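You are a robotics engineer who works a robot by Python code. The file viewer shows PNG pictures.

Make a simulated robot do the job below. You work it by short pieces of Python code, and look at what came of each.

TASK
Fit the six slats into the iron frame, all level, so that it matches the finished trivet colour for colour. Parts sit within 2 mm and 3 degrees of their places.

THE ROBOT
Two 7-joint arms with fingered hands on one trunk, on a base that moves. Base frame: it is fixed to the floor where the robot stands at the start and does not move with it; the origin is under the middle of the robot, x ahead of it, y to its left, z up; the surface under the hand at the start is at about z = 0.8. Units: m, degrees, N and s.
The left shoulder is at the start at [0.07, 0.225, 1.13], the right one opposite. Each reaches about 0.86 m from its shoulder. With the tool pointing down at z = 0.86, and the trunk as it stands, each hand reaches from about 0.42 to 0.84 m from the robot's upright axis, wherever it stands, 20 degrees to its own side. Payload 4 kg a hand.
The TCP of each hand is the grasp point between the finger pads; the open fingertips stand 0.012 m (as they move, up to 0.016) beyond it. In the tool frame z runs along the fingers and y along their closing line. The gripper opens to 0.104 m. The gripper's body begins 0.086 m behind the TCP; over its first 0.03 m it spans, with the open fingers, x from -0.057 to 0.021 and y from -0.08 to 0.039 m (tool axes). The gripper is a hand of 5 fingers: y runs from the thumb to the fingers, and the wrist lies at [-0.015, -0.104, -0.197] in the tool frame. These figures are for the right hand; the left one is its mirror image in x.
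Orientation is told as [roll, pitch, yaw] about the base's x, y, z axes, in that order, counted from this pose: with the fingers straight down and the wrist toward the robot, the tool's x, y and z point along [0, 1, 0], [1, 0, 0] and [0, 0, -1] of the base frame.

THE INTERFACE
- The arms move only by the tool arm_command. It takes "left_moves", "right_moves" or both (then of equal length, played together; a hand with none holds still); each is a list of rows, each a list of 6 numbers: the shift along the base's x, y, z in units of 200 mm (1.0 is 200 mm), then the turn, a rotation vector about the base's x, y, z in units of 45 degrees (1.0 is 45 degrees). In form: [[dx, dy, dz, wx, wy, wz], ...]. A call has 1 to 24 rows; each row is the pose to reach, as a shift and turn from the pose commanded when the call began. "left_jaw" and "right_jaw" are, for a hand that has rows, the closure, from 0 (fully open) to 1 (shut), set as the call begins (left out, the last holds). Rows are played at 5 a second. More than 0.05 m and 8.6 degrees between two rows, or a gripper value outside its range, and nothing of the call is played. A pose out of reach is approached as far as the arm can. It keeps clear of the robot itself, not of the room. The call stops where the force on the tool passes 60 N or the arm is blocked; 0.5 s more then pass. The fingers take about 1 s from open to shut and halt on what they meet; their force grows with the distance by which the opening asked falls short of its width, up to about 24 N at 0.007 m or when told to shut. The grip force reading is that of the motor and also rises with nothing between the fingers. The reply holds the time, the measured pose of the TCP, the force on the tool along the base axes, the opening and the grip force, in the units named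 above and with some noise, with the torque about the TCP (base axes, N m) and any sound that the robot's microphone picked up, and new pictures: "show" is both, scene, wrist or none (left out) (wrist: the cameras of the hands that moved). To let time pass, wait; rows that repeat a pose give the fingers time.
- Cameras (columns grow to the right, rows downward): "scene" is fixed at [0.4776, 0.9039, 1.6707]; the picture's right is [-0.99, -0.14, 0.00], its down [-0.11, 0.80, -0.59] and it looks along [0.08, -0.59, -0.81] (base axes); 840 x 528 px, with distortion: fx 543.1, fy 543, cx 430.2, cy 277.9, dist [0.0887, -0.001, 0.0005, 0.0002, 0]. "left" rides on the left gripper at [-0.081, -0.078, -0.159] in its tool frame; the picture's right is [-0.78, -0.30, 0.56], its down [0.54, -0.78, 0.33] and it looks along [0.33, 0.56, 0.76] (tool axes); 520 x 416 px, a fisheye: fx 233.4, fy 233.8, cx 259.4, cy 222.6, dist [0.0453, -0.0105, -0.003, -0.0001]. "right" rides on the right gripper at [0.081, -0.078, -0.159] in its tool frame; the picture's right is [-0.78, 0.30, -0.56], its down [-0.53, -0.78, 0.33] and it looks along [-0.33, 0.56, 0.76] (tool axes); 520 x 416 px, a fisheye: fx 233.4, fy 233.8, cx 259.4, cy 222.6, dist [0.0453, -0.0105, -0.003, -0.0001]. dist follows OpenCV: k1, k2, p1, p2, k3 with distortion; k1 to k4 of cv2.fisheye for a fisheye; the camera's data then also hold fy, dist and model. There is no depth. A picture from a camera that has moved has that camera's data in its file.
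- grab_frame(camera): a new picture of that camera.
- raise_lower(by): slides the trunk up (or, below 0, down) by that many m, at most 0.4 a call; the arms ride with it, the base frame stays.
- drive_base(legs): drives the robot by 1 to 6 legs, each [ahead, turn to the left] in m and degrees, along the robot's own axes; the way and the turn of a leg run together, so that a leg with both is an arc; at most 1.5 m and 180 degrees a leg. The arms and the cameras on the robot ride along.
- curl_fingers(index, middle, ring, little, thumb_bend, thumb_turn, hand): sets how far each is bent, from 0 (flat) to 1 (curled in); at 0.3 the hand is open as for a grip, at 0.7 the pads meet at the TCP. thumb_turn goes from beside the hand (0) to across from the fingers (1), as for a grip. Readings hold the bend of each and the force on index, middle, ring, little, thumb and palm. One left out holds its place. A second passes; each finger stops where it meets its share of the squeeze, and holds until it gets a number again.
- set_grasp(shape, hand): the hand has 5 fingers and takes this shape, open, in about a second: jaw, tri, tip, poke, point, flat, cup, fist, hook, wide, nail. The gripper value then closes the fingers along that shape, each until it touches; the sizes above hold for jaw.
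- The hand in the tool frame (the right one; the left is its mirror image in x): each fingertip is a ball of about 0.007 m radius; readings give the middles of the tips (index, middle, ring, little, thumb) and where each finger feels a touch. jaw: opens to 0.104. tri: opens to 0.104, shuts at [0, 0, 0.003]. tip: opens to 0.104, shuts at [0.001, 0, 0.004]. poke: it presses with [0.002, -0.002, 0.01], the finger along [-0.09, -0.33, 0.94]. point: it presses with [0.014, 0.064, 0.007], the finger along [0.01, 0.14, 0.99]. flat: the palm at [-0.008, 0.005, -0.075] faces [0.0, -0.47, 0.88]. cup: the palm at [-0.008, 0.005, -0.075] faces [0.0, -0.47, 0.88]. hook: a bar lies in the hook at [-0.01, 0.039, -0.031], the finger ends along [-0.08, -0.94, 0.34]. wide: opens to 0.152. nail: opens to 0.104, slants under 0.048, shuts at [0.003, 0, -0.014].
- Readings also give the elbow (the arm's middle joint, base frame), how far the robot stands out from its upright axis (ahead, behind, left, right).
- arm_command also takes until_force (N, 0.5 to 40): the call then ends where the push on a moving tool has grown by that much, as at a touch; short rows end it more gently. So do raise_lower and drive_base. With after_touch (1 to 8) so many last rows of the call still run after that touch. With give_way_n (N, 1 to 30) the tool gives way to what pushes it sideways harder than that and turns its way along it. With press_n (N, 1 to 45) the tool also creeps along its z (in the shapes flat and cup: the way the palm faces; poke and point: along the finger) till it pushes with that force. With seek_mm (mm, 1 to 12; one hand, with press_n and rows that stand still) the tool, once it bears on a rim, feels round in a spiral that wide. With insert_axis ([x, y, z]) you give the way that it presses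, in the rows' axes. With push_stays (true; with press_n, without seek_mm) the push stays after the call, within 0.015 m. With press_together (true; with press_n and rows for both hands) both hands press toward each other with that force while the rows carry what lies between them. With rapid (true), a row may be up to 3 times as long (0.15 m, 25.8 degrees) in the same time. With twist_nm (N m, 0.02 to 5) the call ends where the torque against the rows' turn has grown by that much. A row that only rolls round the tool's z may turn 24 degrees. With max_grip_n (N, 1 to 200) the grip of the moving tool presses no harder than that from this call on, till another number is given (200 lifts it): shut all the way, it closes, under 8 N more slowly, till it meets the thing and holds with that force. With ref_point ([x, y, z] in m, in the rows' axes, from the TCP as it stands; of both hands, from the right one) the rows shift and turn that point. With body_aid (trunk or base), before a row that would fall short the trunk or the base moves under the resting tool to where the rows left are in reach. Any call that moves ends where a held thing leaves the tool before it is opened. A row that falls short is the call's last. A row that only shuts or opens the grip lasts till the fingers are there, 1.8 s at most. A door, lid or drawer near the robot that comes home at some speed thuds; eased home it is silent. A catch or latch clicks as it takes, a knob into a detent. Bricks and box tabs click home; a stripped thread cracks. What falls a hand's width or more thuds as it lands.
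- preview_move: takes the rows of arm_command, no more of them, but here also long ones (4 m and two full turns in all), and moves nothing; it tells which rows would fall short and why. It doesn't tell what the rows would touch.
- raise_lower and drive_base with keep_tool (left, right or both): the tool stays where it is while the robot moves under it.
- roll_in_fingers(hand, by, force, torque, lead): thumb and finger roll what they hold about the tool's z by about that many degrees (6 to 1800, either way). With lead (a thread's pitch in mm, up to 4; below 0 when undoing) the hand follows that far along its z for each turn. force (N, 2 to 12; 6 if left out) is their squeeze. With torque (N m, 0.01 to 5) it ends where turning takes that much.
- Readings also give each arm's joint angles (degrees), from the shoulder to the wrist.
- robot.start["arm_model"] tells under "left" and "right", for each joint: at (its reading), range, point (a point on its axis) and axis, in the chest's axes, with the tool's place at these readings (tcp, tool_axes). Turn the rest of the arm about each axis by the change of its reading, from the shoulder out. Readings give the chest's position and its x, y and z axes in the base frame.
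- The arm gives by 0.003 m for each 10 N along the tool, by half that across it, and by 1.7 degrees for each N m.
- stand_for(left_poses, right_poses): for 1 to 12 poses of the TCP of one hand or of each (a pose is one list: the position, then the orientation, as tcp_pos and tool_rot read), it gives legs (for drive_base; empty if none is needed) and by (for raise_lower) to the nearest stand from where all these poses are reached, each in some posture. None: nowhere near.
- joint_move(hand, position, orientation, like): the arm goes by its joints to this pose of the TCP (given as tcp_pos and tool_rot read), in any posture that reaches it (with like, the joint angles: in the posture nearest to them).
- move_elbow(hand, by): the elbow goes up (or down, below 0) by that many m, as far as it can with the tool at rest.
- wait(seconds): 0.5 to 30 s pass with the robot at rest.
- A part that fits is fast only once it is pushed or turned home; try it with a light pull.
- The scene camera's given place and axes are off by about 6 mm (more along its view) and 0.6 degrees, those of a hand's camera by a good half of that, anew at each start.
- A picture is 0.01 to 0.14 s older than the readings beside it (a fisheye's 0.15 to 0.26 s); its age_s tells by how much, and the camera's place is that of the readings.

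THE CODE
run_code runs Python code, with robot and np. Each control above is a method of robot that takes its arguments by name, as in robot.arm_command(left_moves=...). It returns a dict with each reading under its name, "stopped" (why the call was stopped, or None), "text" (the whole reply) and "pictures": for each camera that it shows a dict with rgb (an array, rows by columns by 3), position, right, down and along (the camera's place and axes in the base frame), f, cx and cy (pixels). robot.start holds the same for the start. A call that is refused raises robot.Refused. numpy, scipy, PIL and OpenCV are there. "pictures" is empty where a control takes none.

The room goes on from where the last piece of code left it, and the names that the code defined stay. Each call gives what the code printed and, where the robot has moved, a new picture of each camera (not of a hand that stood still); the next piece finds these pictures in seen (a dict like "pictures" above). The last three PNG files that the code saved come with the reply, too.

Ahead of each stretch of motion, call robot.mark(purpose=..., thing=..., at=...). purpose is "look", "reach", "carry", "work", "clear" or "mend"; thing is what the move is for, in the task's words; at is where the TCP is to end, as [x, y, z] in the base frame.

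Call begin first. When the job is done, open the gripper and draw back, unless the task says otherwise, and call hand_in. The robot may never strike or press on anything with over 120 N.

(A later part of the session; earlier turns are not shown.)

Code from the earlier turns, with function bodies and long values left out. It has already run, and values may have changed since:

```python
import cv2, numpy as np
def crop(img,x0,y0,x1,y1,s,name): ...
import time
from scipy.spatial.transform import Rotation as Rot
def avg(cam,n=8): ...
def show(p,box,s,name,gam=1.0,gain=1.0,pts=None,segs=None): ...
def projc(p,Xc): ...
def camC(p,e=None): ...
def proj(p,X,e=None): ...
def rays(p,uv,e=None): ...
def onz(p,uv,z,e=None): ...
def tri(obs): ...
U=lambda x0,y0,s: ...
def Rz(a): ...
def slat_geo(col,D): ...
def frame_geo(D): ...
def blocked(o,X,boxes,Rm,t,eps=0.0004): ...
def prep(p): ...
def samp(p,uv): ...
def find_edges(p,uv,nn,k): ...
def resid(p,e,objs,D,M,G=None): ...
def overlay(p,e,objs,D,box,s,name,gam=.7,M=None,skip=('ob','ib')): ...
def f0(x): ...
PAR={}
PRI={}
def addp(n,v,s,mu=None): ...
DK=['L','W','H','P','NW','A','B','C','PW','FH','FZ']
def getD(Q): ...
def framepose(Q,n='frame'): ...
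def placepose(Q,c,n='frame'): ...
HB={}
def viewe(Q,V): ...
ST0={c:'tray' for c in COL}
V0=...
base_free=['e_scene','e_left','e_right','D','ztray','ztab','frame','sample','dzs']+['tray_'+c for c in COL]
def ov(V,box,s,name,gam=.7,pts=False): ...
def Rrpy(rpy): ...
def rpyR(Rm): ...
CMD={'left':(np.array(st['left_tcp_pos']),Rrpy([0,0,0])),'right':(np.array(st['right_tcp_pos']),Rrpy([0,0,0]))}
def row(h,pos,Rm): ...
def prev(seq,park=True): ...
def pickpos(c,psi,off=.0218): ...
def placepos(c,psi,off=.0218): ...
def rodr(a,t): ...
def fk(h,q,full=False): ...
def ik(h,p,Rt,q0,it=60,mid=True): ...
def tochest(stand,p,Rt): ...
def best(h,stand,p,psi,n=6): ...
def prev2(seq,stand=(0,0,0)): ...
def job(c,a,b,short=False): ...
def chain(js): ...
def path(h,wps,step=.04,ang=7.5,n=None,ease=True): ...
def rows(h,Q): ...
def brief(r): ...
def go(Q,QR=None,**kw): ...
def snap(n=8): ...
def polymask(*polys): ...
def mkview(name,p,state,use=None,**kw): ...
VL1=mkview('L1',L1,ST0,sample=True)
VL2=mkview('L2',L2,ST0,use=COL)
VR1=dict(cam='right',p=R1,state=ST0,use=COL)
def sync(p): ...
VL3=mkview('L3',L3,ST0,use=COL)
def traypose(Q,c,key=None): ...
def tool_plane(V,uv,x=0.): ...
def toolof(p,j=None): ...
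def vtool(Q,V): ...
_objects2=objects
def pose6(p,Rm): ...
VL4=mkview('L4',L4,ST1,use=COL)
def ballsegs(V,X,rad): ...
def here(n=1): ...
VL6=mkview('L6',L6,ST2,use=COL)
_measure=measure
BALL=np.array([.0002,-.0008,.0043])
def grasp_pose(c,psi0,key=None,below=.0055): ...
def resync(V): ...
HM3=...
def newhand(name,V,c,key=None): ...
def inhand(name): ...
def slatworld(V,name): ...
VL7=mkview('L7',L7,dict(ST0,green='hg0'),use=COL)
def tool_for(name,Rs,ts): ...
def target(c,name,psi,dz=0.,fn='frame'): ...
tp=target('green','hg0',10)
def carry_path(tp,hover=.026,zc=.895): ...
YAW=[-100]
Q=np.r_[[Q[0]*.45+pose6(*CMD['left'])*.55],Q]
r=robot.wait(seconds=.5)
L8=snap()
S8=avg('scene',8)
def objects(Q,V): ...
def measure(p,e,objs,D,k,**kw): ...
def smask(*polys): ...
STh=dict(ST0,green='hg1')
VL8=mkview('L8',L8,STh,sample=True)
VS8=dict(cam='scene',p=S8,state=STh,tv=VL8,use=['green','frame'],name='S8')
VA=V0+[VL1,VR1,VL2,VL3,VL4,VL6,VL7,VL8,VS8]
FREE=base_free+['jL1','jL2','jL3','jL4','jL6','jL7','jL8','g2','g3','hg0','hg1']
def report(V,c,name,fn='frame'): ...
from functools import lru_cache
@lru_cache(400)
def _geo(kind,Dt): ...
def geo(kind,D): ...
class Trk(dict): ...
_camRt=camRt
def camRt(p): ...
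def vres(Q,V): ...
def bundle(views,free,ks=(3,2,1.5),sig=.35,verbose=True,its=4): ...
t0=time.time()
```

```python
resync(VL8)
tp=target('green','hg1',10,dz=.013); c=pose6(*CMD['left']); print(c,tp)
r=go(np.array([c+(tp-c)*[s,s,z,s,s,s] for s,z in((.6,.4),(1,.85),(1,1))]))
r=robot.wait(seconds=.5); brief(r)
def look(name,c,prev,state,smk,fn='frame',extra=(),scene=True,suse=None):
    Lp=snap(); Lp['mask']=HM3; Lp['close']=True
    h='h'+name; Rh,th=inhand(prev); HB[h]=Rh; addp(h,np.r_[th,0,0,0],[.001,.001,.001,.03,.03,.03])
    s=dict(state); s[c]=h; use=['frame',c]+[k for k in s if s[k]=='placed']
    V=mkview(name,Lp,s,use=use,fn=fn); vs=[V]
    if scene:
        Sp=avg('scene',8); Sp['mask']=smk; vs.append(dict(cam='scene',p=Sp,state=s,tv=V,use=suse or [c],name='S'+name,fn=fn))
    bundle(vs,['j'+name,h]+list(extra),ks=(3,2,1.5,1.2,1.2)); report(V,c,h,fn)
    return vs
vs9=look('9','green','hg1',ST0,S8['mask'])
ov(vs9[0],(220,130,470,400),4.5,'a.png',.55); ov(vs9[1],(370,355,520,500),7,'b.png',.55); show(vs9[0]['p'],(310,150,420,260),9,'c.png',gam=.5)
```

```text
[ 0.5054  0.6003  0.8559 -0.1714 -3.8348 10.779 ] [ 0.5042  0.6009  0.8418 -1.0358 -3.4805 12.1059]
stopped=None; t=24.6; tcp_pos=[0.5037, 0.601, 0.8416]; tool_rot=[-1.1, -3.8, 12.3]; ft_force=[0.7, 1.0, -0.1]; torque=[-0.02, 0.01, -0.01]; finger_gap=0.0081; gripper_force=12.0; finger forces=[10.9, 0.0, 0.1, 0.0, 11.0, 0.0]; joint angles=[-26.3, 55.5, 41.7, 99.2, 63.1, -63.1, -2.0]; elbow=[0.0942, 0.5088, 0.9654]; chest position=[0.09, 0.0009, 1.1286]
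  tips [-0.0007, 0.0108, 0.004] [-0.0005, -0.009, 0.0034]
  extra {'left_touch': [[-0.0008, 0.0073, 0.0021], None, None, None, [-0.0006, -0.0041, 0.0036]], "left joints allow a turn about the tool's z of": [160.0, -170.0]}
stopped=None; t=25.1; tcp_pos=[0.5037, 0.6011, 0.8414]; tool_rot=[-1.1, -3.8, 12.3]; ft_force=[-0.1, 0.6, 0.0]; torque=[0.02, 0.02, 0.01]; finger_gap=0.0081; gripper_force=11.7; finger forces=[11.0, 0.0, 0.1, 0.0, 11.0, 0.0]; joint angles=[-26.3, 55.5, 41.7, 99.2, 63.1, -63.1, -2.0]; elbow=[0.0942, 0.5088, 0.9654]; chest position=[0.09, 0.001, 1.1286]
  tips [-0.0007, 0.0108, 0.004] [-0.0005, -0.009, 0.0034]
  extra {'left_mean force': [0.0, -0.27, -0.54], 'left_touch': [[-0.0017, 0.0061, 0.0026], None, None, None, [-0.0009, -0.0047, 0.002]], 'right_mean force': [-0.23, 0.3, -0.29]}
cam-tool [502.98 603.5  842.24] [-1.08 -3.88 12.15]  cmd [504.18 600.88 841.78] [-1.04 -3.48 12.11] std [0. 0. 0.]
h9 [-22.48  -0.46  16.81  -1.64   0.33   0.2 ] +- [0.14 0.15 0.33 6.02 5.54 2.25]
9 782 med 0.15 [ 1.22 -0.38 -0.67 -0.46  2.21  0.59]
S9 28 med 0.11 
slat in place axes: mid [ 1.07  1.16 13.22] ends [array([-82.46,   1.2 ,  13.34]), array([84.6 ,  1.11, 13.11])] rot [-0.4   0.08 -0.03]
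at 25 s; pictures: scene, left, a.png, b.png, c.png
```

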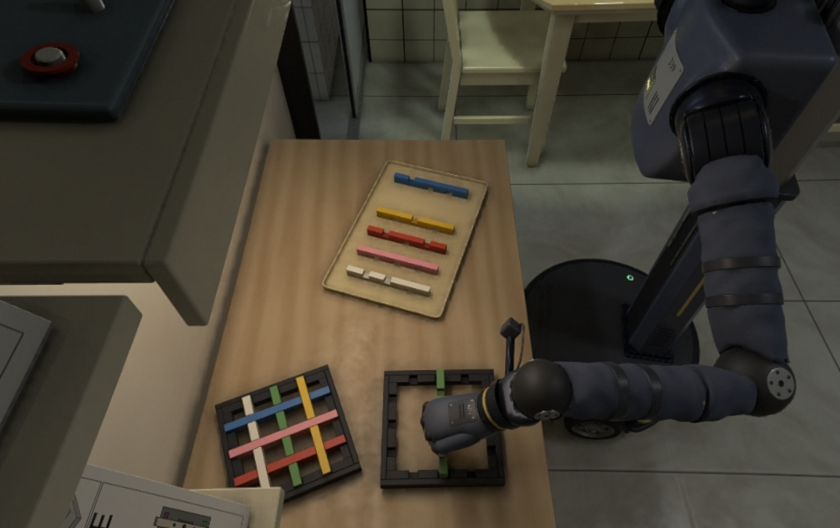

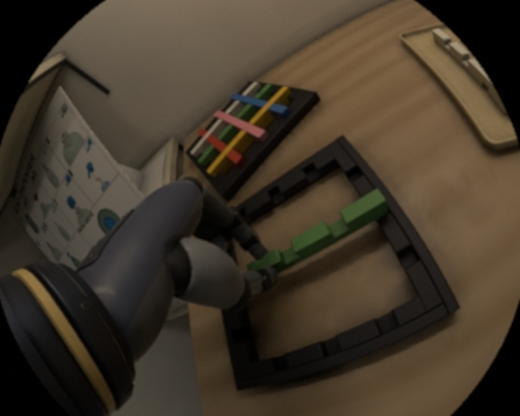

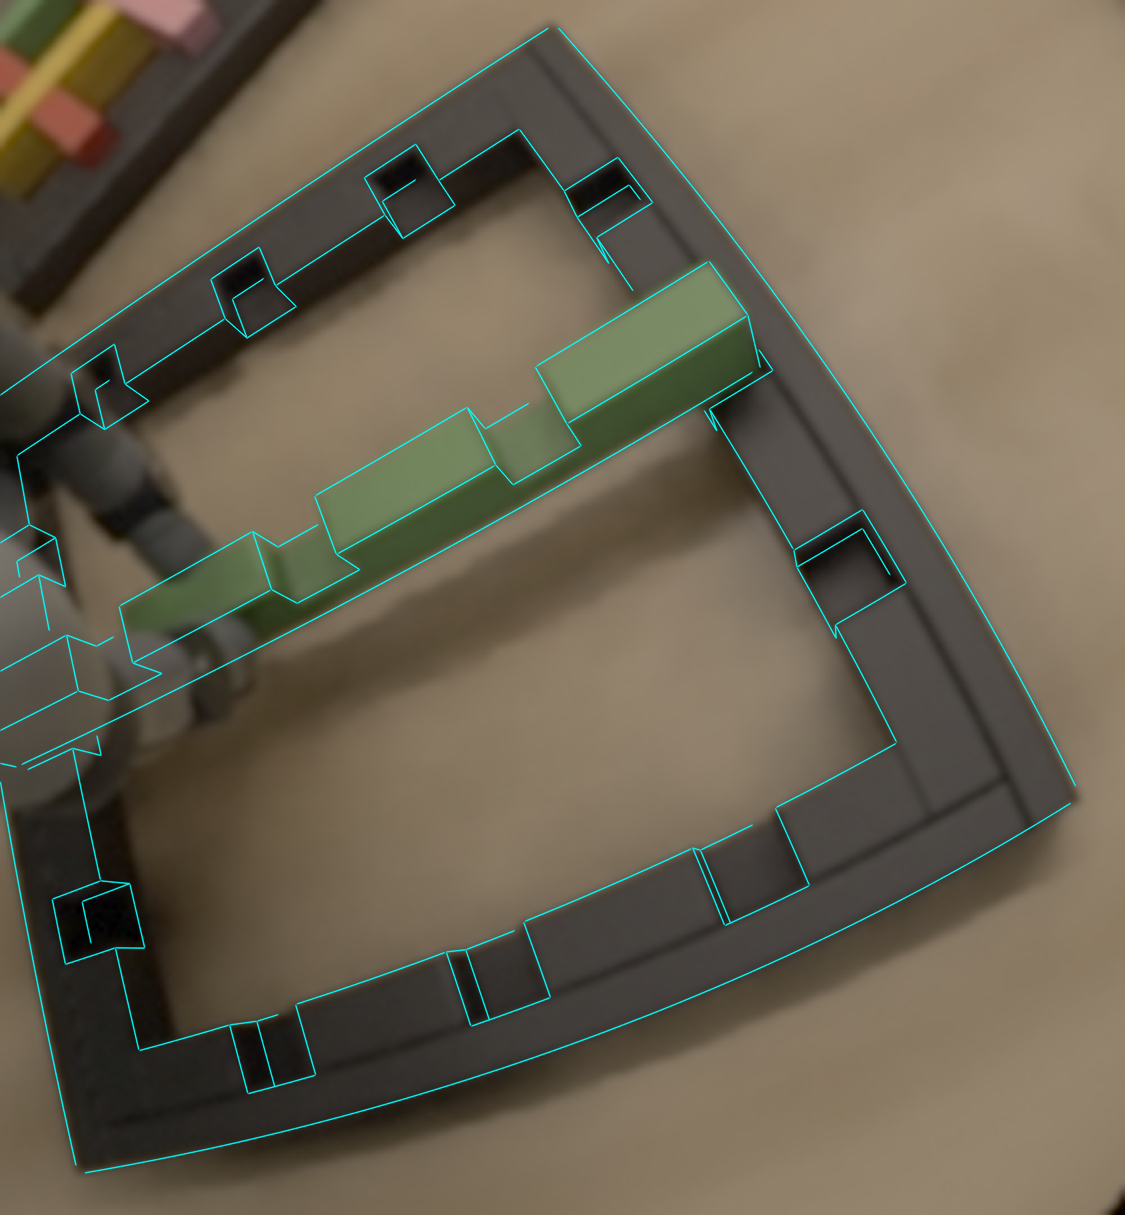

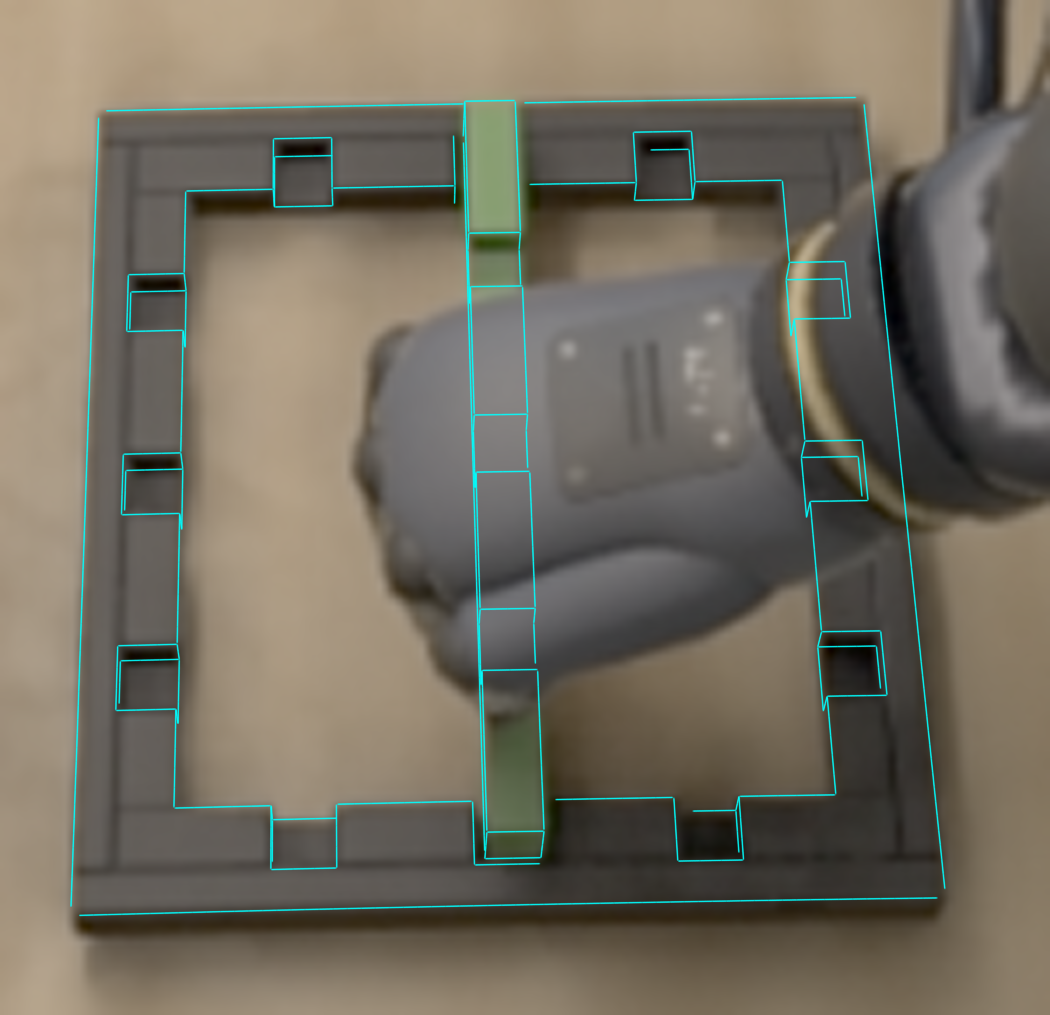

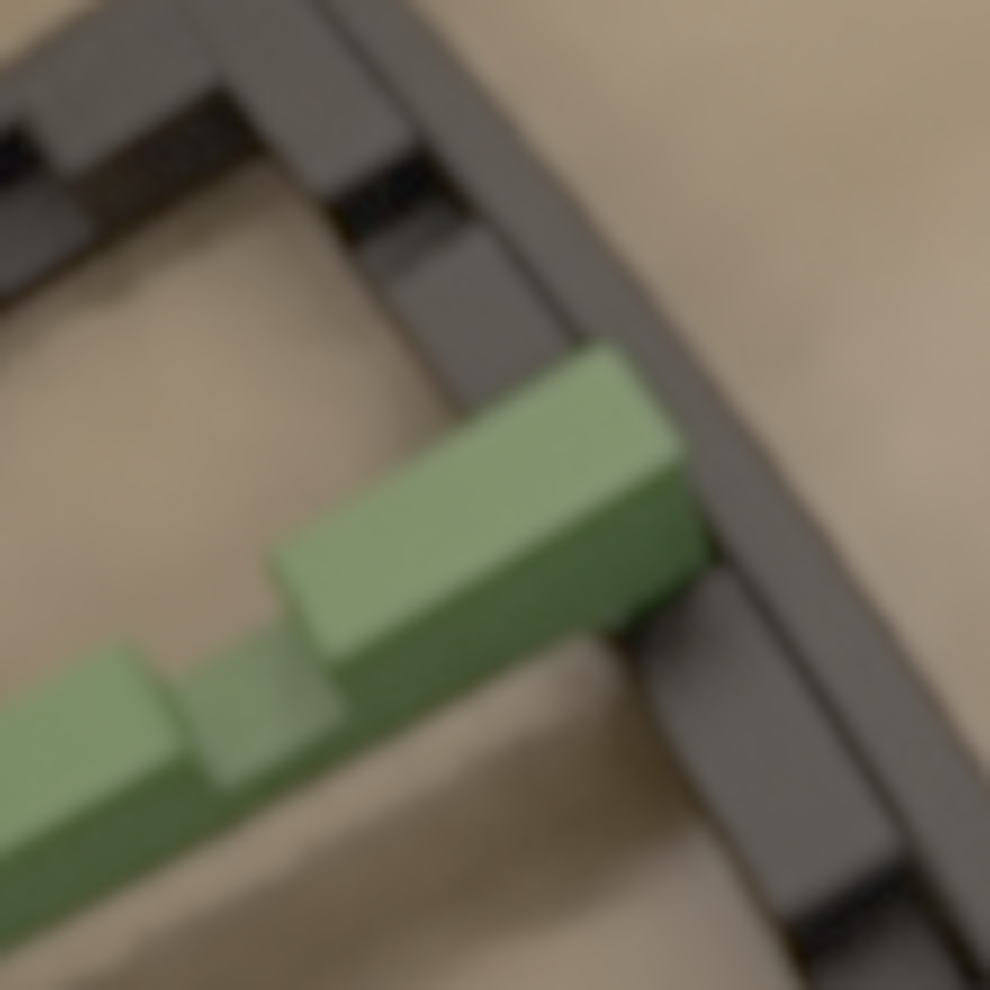

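```python
def step(vs,c,psi,dz,fn='frame',rot=True,**kw):
    V=vs[0]; resync(V); h=V['state'][c]
    tp=target(c,h,psi,dz=dz,fn=fn); cc=pose6(*CMD['left']); cc[5]=psi+(cc[5]-psi+180)%360-180
    if not rot:
        Rs,ts=slatworld(V,h); Ro,to=placepose(PAR,c,fn); tp=np.r_[cc[:3]+to+[0,0,dz]-ts,cc[3:]]
    print('move',np.round((tp-cc)*[1000,1000,1000,1,1,1],2))
    prof=kw.pop('prof',((1,.5),(1,1)))
    r=go(np.array([cc+(tp-cc)*[s,s,z,s,s,s] for s,z in prof]),**kw)
    return r
r=step(vs9,'green',10,.011,rot=False)
r=robot.wait(seconds=.5); brief(r)
vs10=look('10','green','h9',ST0,S8['mask'])
```

```text
move [ 1.33 -0.85 -2.22  0.    0.    0.  ]
stopped=None; t=25.7; tcp_pos=[0.5035, 0.5997, 0.8381]; tool_rot=[-1.1, -3.8, 12.3]; ft_force=[-0.2, -0.1, -0.1]; torque=[0.06, 0.0, 0.0]; finger_gap=0.0081; gripper_force=11.5; finger forces=[11.0, 0.1, 0.0, 0.0, 10.9, 0.0]; joint angles=[-26.1, 55.5, 41.0, 99.3, 62.8, -62.7, -1.7]; elbow=[0.0928, 0.5023, 0.9628]; chest position=[0.09, 0.001, 1.1286]
  tips [-0.0007, 0.0108, 0.004] [-0.0005, -0.009, 0.0034]
  extra {'left_touch': [[-0.0013, 0.0067, 0.0035], None, None, None, [-0.001, -0.005, 0.0026]], "left joints allow a turn about the tool's z of": [160.0, -170.0]}
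stopped=None; t=26.2; tcp_pos=[0.5034, 0.5998, 0.8381]; tool_rot=[-1.1, -3.8, 12.3]; ft_force=[-0.6, 0.1, 0.1]; torque=[0.02, -0.03, 0.0]; finger_gap=0.0081; gripper_force=11.8; finger forces=[11.0, 0.1, 0.0, 0.0, 10.9, 0.0]; joint angles=[-26.1, 55.4, 41.0, 99.3, 62.8, -62.7, -1.7]; elbow=[0.0928, 0.5023, 0.9628]; chest position=[0.09, 0.001, 1.1286]
  tips [-0.0007, 0.0108, 0.004] [-0.0005, -0.009, 0.0034]
  extra {'left_mean force': [-0.65, 0.03, -0.32], 'left_touch': [[-0.0012, 0.0069, 0.0032], None, None, None, [-0.001, -0.0052, 0.0028]], 'right_mean force': [0.06, -0.19, 0.04]}
cam-tool [504.38 601.2  838.91] [-1.15 -3.72 12.05]  cmd [504.05 600.91 839.73] [-1.15 -3.78 12.09] std [0. 0. 0.]
h10 [-22.43  -0.53  16.65  -2.13   2.86  -1.49] +- [0.14 0.15 0.34 6.05 5.5  2.26]
10 785 med 0.15 [ 0.58 -0.57 -1.05 -0.22  0.18 -1.09]
S10 28 med 0.16 
slat in place axes: mid [-0.88  0.1  10.97] ends [array([-84.41,  -0.01,  10.92]), array([82.65,  0.2 , 11.02])] rot [-0.46 -0.03  0.07]
at 26 s; pictures: scene
```

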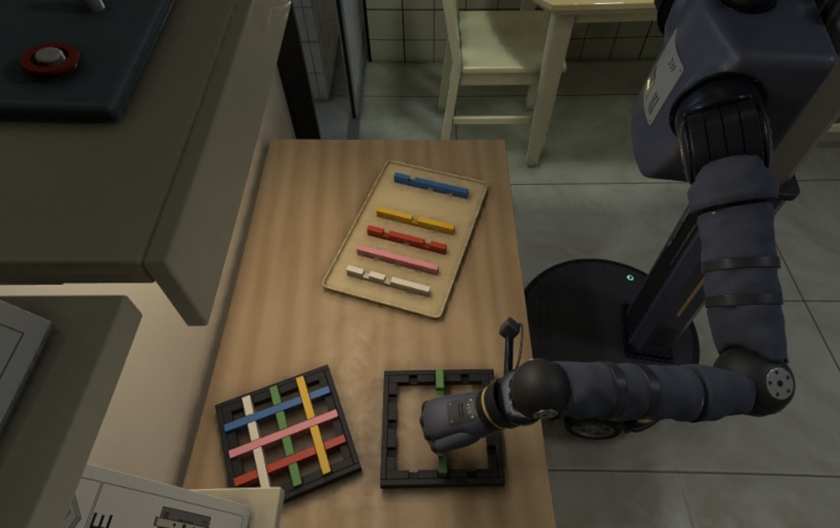

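```python
r=step(vs10,'green',10,.006,rot=False,prof=((.85,.1),(.85,.5),(.85,1)),until_force=2.5)
r=robot.wait(seconds=.5); brief(r)
vs11=look('11','green','h10',ST0,S8['mask'])
show(vs11[0]['p'],(310,150,420,260),9,'c.png',gam=.5); show(vs11[1]['p'],(400,355,480,500),8,'b.png',gam=.5)
```

```text
move [-0.06  0.88 -4.97  0.    0.    0.  ]
stopped=stopped in row 3 (left hand): the force on the tool changed by as much as was asked; the commanded pose now lies on the row's line, as far along as the tool got; t=27.5; tcp_pos=[0.5044, 0.6022, 0.837]; tool_rot=[-1.0, -3.8, 12.3]; ft_force=[-0.1, 0.0, 0.9]; torque=[0.03, -0.01, 0.01]; finger_gap=0.0089; gripper_force=11.7; finger forces=[11.5, 0.1, 0.0, 0.0, 11.5, 0.0]; joint angles=[-26.0, 55.5, 40.9, 99.0, 62.9, -62.6, -1.9]; elbow=[0.0928, 0.5023, 0.9628]; chest position=[0.0897, 0.0007, 1.1285]
  tips [-0.0007, 0.0108, 0.004] [-0.0019, -0.011, 0.0034]
  extra {'left_touch': [[-0.0018, 0.0074, 0.0028], None, None, None, [-0.0019, -0.0032, 0.0024]], "left joints allow a turn about the tool's z of": [160.0, -170.0], 'stopped in row 3 (left hand)': "the force on the tool changed by as much as was asked; the commanded pose now lies on the row's line, as far along as the tool got"}
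stopped=None; t=28.0; tcp_pos=[0.5045, 0.6022, 0.837]; tool_rot=[-1.0, -3.8, 12.3]; ft_force=[0.3, -0.9, 1.4]; torque=[0.02, 0.0, 0.0]; finger_gap=0.0089; gripper_force=11.9; finger forces=[11.5, 0.1, 0.0, 0.0, 11.7, 0.0]; joint angles=[-26.0, 55.5, 40.9, 99.0, 62.9, -62.6, -1.9]; elbow=[0.0928, 0.5023, 0.9628]; chest position=[0.0898, 0.0008, 1.1286]
  tips [-0.0007, 0.0108, 0.004] [-0.0019, -0.011, 0.0034]
  extra {'left_mean force': [0.12, -0.69, 0.93], 'left_touch': [[-0.002, 0.0076, 0.0028], None, None, None, [-0.0022, -0.0039, 0.0025]], 'right_mean force': [-0.02, -0.07, -0.41]}
cam-tool [504.96 600.37 838.28] [-1.11 -3.86 12.03]  cmd [504.16 600.75 834.55] [-1.19 -3.73 12.1 ] std [0. 0. 0.]
h11 [-23.08   0.79  16.86 -15.35  34.93  21.34] +- [ 0.2   0.22  0.42 10.56  7.78  3.15]
11 699 med 0.16 [-0.54 -0.04 -0.78 -1.62 -0.92  0.11]
S11 17 med 0.14 
slat in place axes: mid [-0.8  -1.54 10.47] ends [array([-84.25,  -0.12,   7.12]), array([82.65, -2.96, 13.82])] rot [-1.37 -2.3  -0.98]
at 28 s; pictures: scene, c.png, b.png
```

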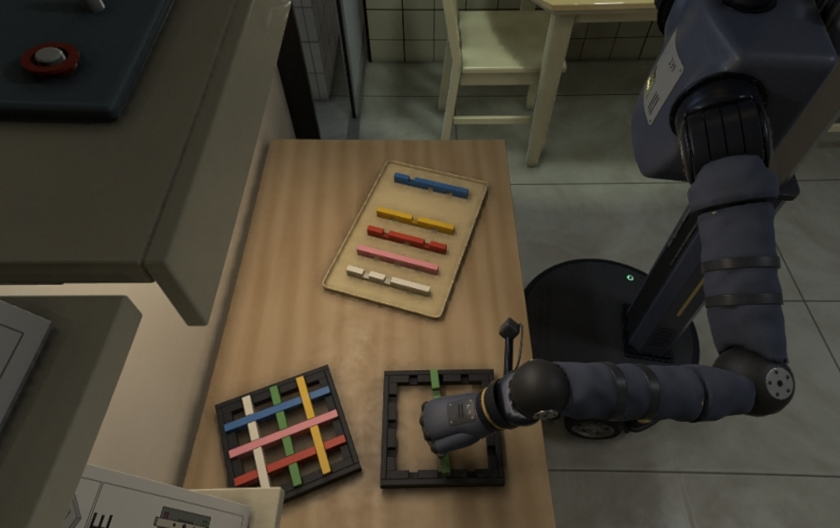

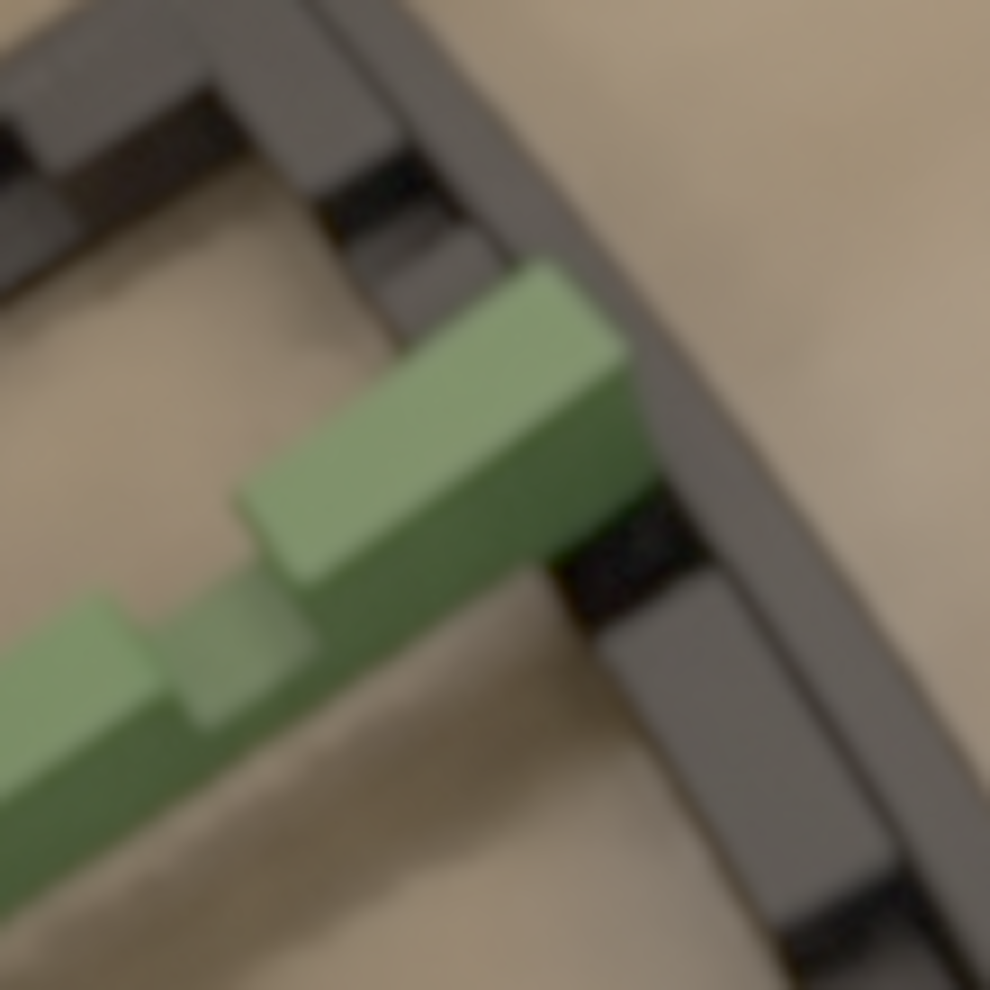

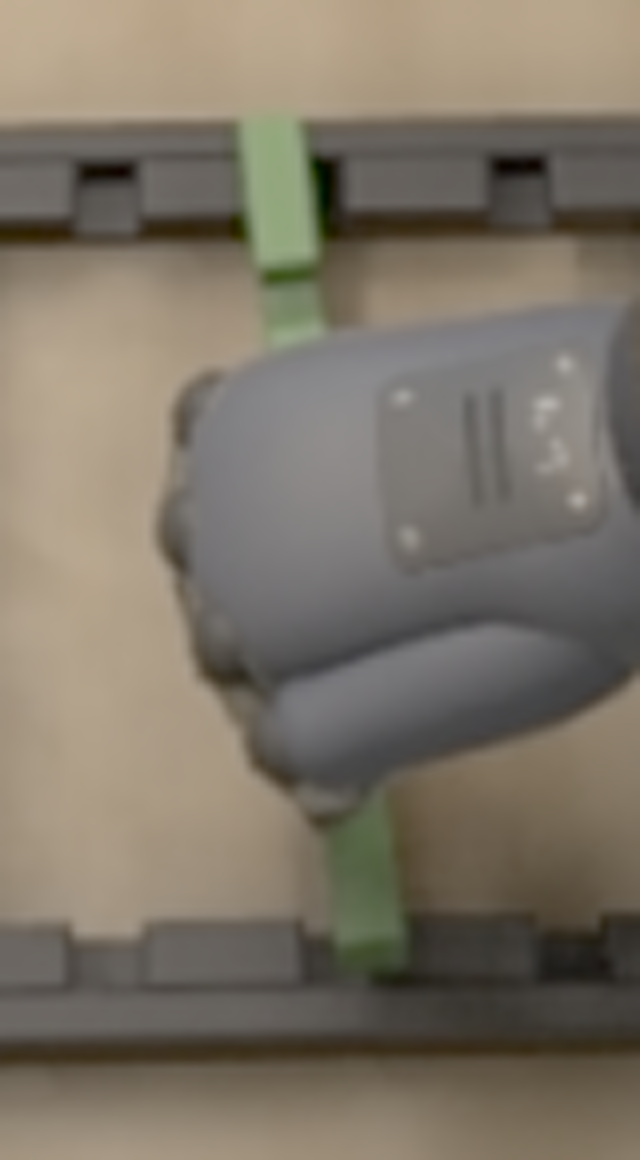

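```python
def refit(vs,c,fn='frame',yaws=np.arange(-8,8.1,1.),pitches=(-3,0,3),base=None):
    V=vs[0]; h=V['state'][c]; Rh,th=inhand(base) if base else inhand(h); best_=None
    for a in yaws:
        for b in pitches:
            M=Rot.from_rotvec(np.radians([0,b,a])).as_matrix(); HB[h]=M@Rh; PAR[h]=np.r_[BALL+M@(th-BALL),0,0,0]; sc_=0
            for W in vs:
                m=measure(W['p'],viewe(PAR,W),objects(PAR,W),getD(PAR),2,use=[c])
                if c in m:
                    W2=dict(W,M=m); rr=vres(PAR,W2)/m[c][4]; sc_+=np.sum(m[c][4]*np.exp(-.5*(rr/.8)**2))*(3 if W['cam']=='scene' else 1)
            if best_ is None or sc_>best_[0]: best_=(sc_,a,b,HB[h].copy(),PAR[h].copy())
    print(best_[:3]); HB[h]=best_[3]; addp(h,best_[4],[.001,.001,.001,.04,.04,.04])
    bundle(vs,[V['j'],h],ks=(3,2,1.5,1.2,1.2)); report(V,c,h,fn)
refit(vs11,'green',base='h10')
ov(vs11[0],(220,130,470,400),4.5,'a.png',.55); ov(vs11[1],(370,355,520,500),7,'b.png',.55)
print(Rot.from_matrix(inhand('h11')[0]@inhand('h10')[0].T).as_rotvec()*57.3, inhand('h11')[1],inhand('h10')[1])
```

```text
(np.float64(199.75027261165593), np.float64(-5.0), 0)
h11 [-23.34   1.27  16.56  25.32  -2.48   0.38] +- [0.15 0.17 0.33 6.44 5.58 2.64]
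11 791 med 0.15 [-0.51 -0.02 -0.8  -1.55 -1.03  0.13]
S11 27 med 0.29 
slat in place axes: mid [-1.04 -1.99 10.81] ends [array([-84.25,  -9.29,  11.09]), array([82.17,  5.3 , 10.53])] rot [1.   0.19 5.01]
[ 1.4562 -0.0789 -4.9783] [-0.0233  0.0013  0.0166] [-0.0224 -0.0005  0.0166]
at 28 s; pictures: a.png, b.png
```

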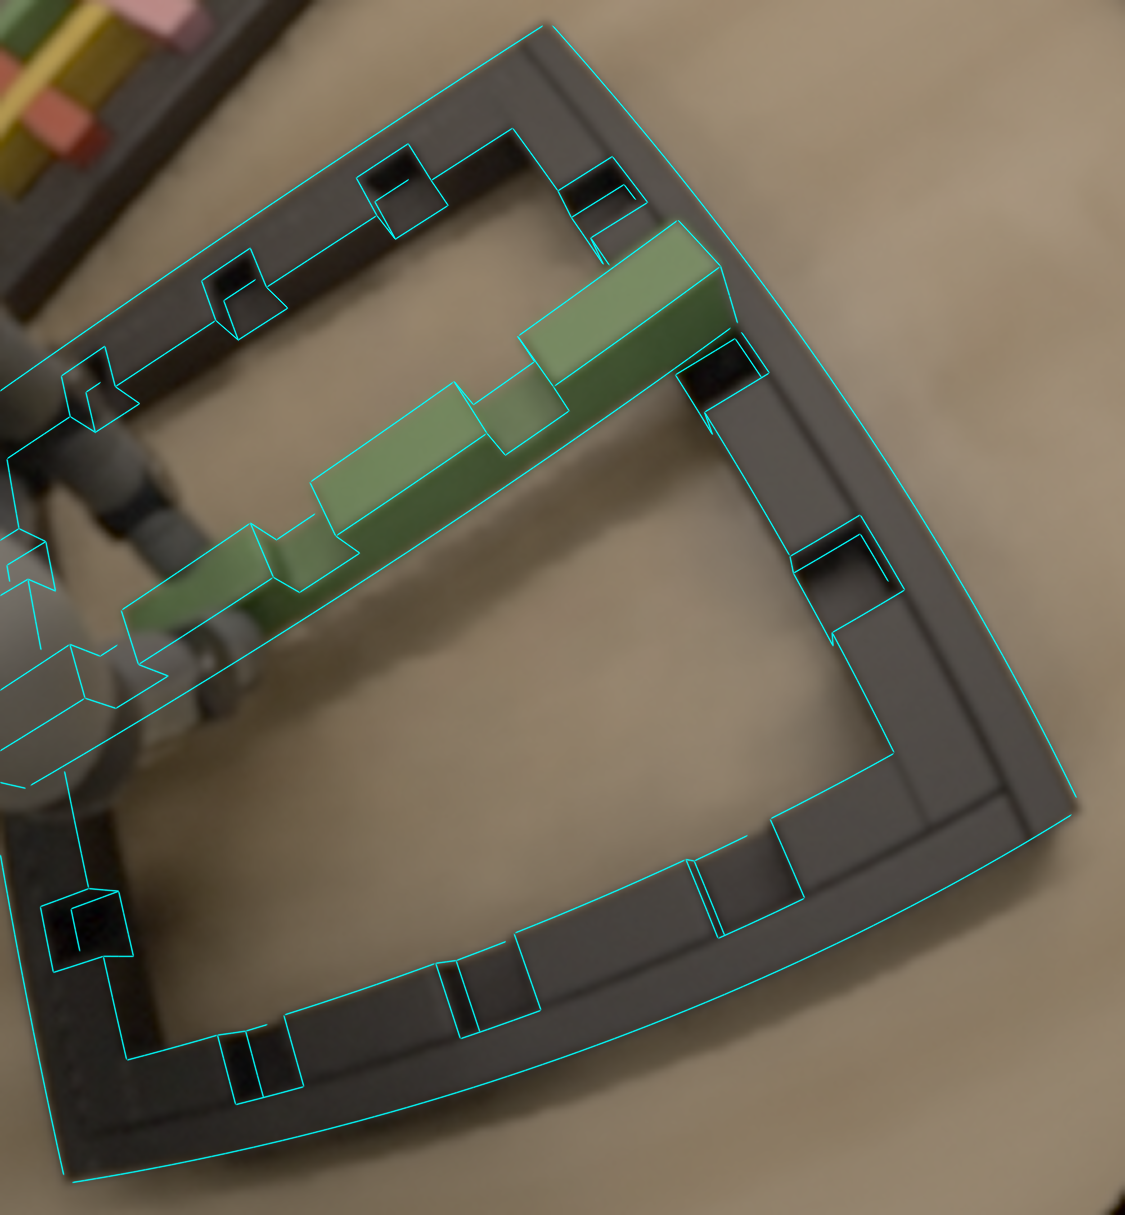

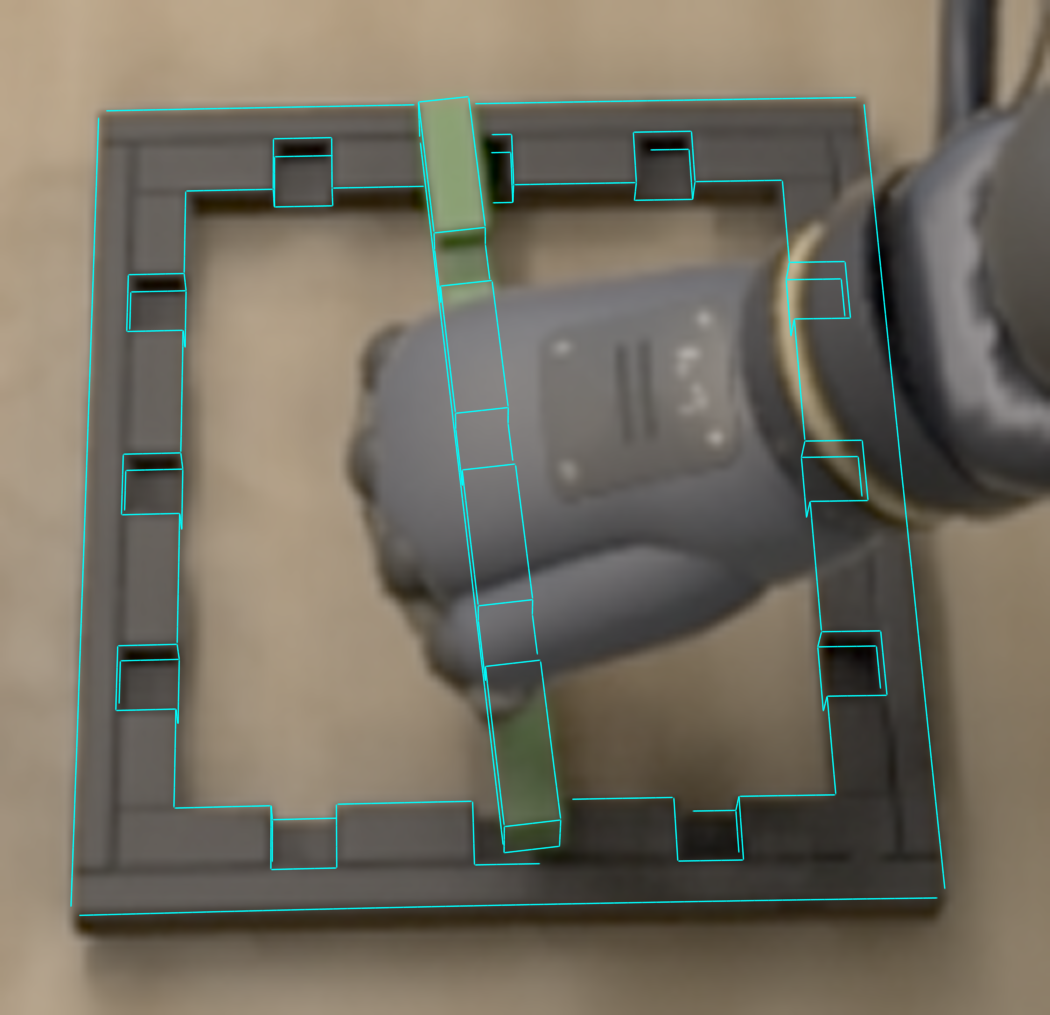

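```python
robot.mark(purpose='mend',thing='green slat',at=[float(v) for v in target('green','h11',5)[:3]])
r=step(vs11,'green',7,.0132,prof=((0,1),(.55,1),(1,1)))
r=robot.wait(seconds=.5); brief(r)
vs12=look('12','green','h11',ST0,S8['mask'])
ov(vs12[0],(220,130,470,400),4,'a.png',.55); ov(vs12[1],(370,355,520,500),6,'b.png',.55)
```

```text
move [-0.41  1.11  2.45  0.25 -0.99 -5.03]
stopped=None; t=29.0; tcp_pos=[0.5036, 0.6038, 0.8407]; tool_rot=[-0.9, -4.5, 7.5]; ft_force=[-0.2, -0.2, -0.4]; torque=[0.03, -0.01, 0.01]; finger_gap=0.0089; gripper_force=12.2; finger forces=[11.6, 0.1, 0.1, 0.1, 11.5, 0.0]; joint angles=[-26.1, 55.7, 42.0, 97.3, 67.7, -62.4, -9.2]; elbow=[0.0949, 0.508, 0.9635]; chest position=[0.0901, 0.001, 1.1286]
  tips [-0.0007, 0.0108, 0.004] [-0.0019, -0.011, 0.0034]
  extra {'left_touch': [[-0.0022, 0.0078, 0.0036], None, None, None, [-0.0026, -0.0034, 0.0033]], "left joints allow a turn about the tool's z of": [160.0, -100.0]}
stopped=None; t=29.5; tcp_pos=[0.5033, 0.6037, 0.8406]; tool_rot=[-0.9, -4.5, 7.6]; ft_force=[0.0, 0.0, 0.0]; torque=[0.0, 0.01, 0.07]; finger_gap=0.0088; gripper_force=12.2; finger forces=[10.9, 0.0, 0.0, 0.0, 10.8, 0.0]; joint angles=[-26.1, 55.6, 42.0, 97.3, 67.6, -62.4, -9.1]; elbow=[0.0949, 0.508, 0.9635]; chest position=[0.09, 0.001, 1.1286]
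  tips [-0.0007, 0.0108, 0.004] [-0.0019, -0.011, 0.0034]
  extra {'left_mean force': [0.04, 0.06, -0.17], 'left_touch': [[-0.0023, 0.0083, 0.0028], None, None, None, [-0.002, -0.0042, 0.0027]], 'right_mean force': [0.01, 0.34, -0.25]}
cam-tool [504.69 603.   841.52] [-1.04 -4.6   7.47]  cmd [503.93 601.79 841.65] [-0.78 -4.81  7.06] std [0. 0. 0.]
h12 [-23.11   0.97  16.65  -1.32   2.03  12.89] +- [0.15 0.16 0.32 6.27 5.34 2.35]
12 851 med 0.17 [ 0.31  0.36 -1.24  0.16  2.52  0.19]
S12 28 med 0.2 
slat in place axes: mid [ 0.43  0.52 13.4 ] ends [array([-83.1 ,   1.12,  13.66]), array([83.96, -0.08, 13.15])] rot [ 0.21  0.18 -0.41]
at 29 s; pictures: scene, left, a.png, b.png
```

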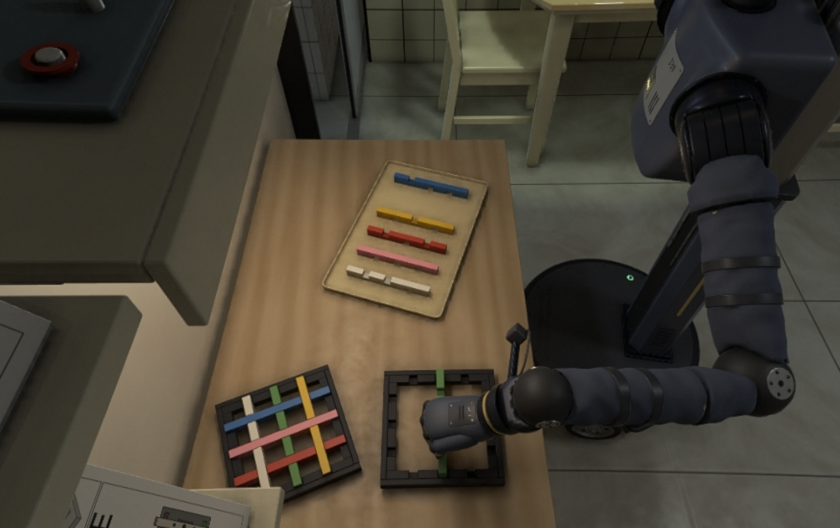

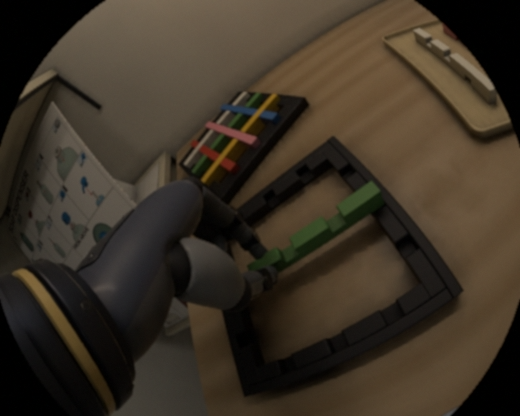

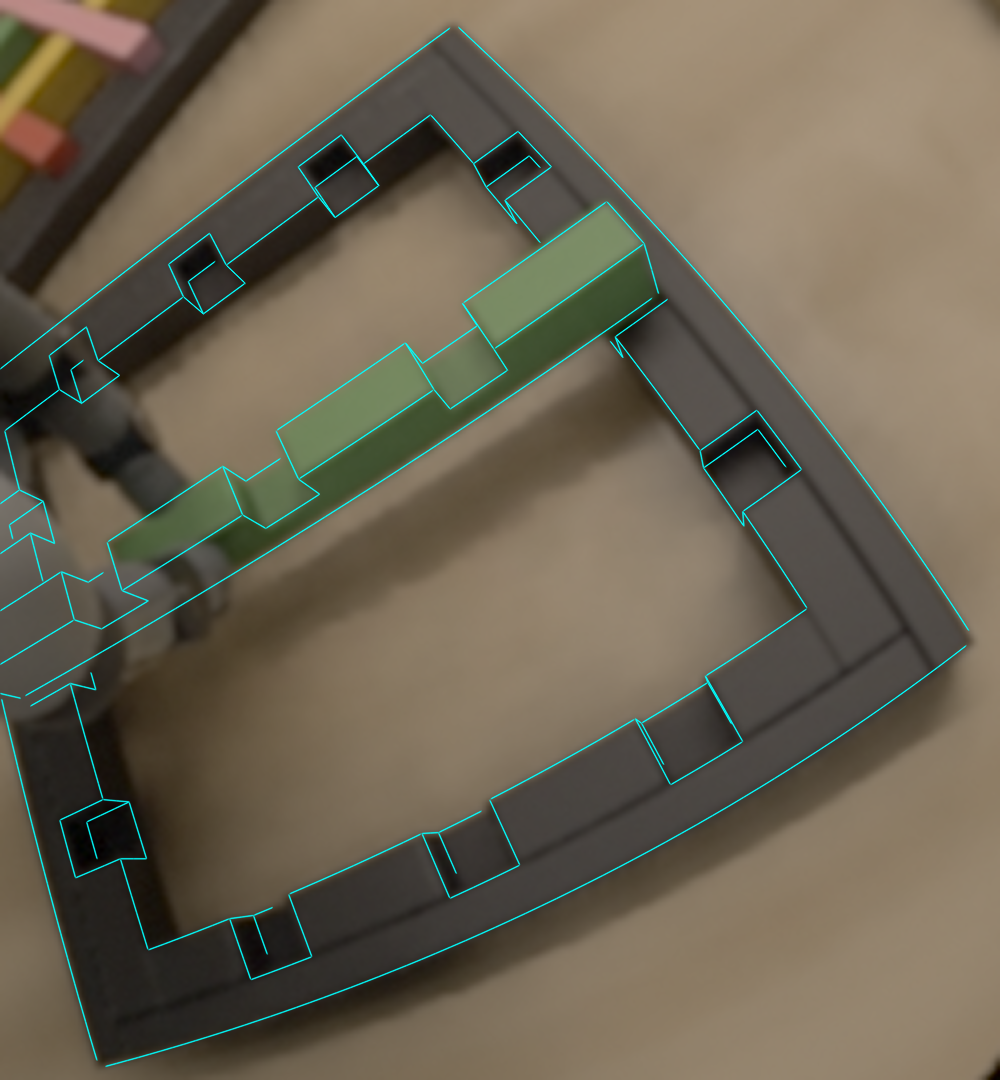

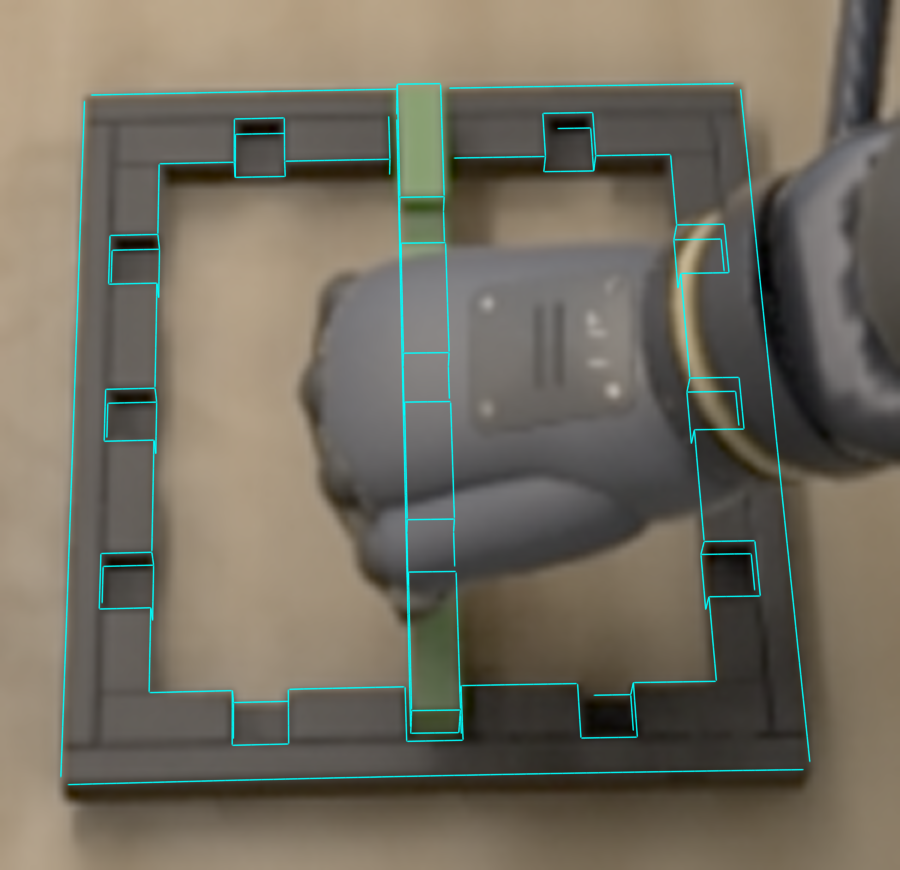

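```python
robot.mark(purpose='carry',thing='green slat',at=[float(v) for v in target('green','h12',7)[:3]])
r=step(vs12,'green',7,.006,prof=((.9,.15),(.9,.55),(.9,1)),until_force=2.5)
r=robot.wait(seconds=.5); brief(r)
vs13=look('13','green','h12',ST0,S8['mask'])
ov(vs13[0],(220,130,470,400),4,'a.png',.55); show(vs13[1]['p'],(400,355,480,500),7,'b.png',gam=.5)
```

```text
move [ 0.37 -0.43 -7.33  0.19 -0.2   0.4 ]
stopped=None; t=30.4; tcp_pos=[0.5039, 0.6012, 0.832]; tool_rot=[-0.5, -4.5, 7.6]; ft_force=[0.0, 0.3, 0.6]; torque=[0.03, 0.0, 0.03]; finger_gap=0.0062; gripper_force=11.9; finger forces=[10.9, 0.1, 0.0, 0.0, 10.8, 0.1]; joint angles=[-26.1, 55.1, 41.0, 97.3, 66.6, -61.4, -9.2]; elbow=[0.0966, 0.5018, 0.9643]; chest position=[0.09, 0.0011, 1.1286]
  tips [-0.0009, 0.0113, 0.004] [-0.0012, -0.0103, 0.003]
  extra {'left_touch': [[-0.0004, 0.0061, 0.0038], None, None, None, [-0.0006, -0.0047, 0.0041]], "left joints allow a turn about the tool's z of": [160.0, -100.0]}
stopped=None; t=30.9; tcp_pos=[0.504, 0.6011, 0.8324]; tool_rot=[-0.6, -4.6, 7.6]; ft_force=[-0.4, 0.5, 0.3]; torque=[-0.06, -0.03, 0.03]; finger_gap=0.0062; gripper_force=11.7; finger forces=[10.8, 0.0, 0.1, 0.0, 10.9, 0.1]; joint angles=[-26.0, 55.1, 41.0, 97.3, 66.6, -61.4, -9.1]; elbow=[0.0943, 0.5041, 0.9638]; chest position=[0.09, 0.001, 1.1286]
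  tips [-0.0009, 0.0113, 0.004] [-0.0012, -0.0103, 0.003]
  extra {'left_mean force': [-0.02, 0.03, -0.29], 'left_touch': [[-0.0008, 0.0076, 0.0035], None, None, None, [-0.0008, -0.0044, 0.0039]], 'right_mean force': [0.06, -0.07, 0.01]}
cam-tool [503.67 601.57 834.71] [-0.5  -4.56  7.45]  cmd [503.94 601.62 834.5 ] [-0.98 -4.7   7.76] std [0. 0. 0.]
h13 [-23.39   1.39  16.33 -19.98 -65.12  -9.72] +- [0.15 0.17 0.31 6.9  5.52 2.44]
13 881 med 0.18 [ 0.38  0.1   0.39  0.63  2.5  -0.49]
S13 30 med 0.21 
slat in place axes: mid [-0.73  0.11  5.64] ends [array([-84.11,   0.3 ,  10.71]), array([82.64, -0.08,  0.58])] rot [-0.78  3.48 -0.13]
at 31 s; pictures: scene, left, a.png, b.png
```

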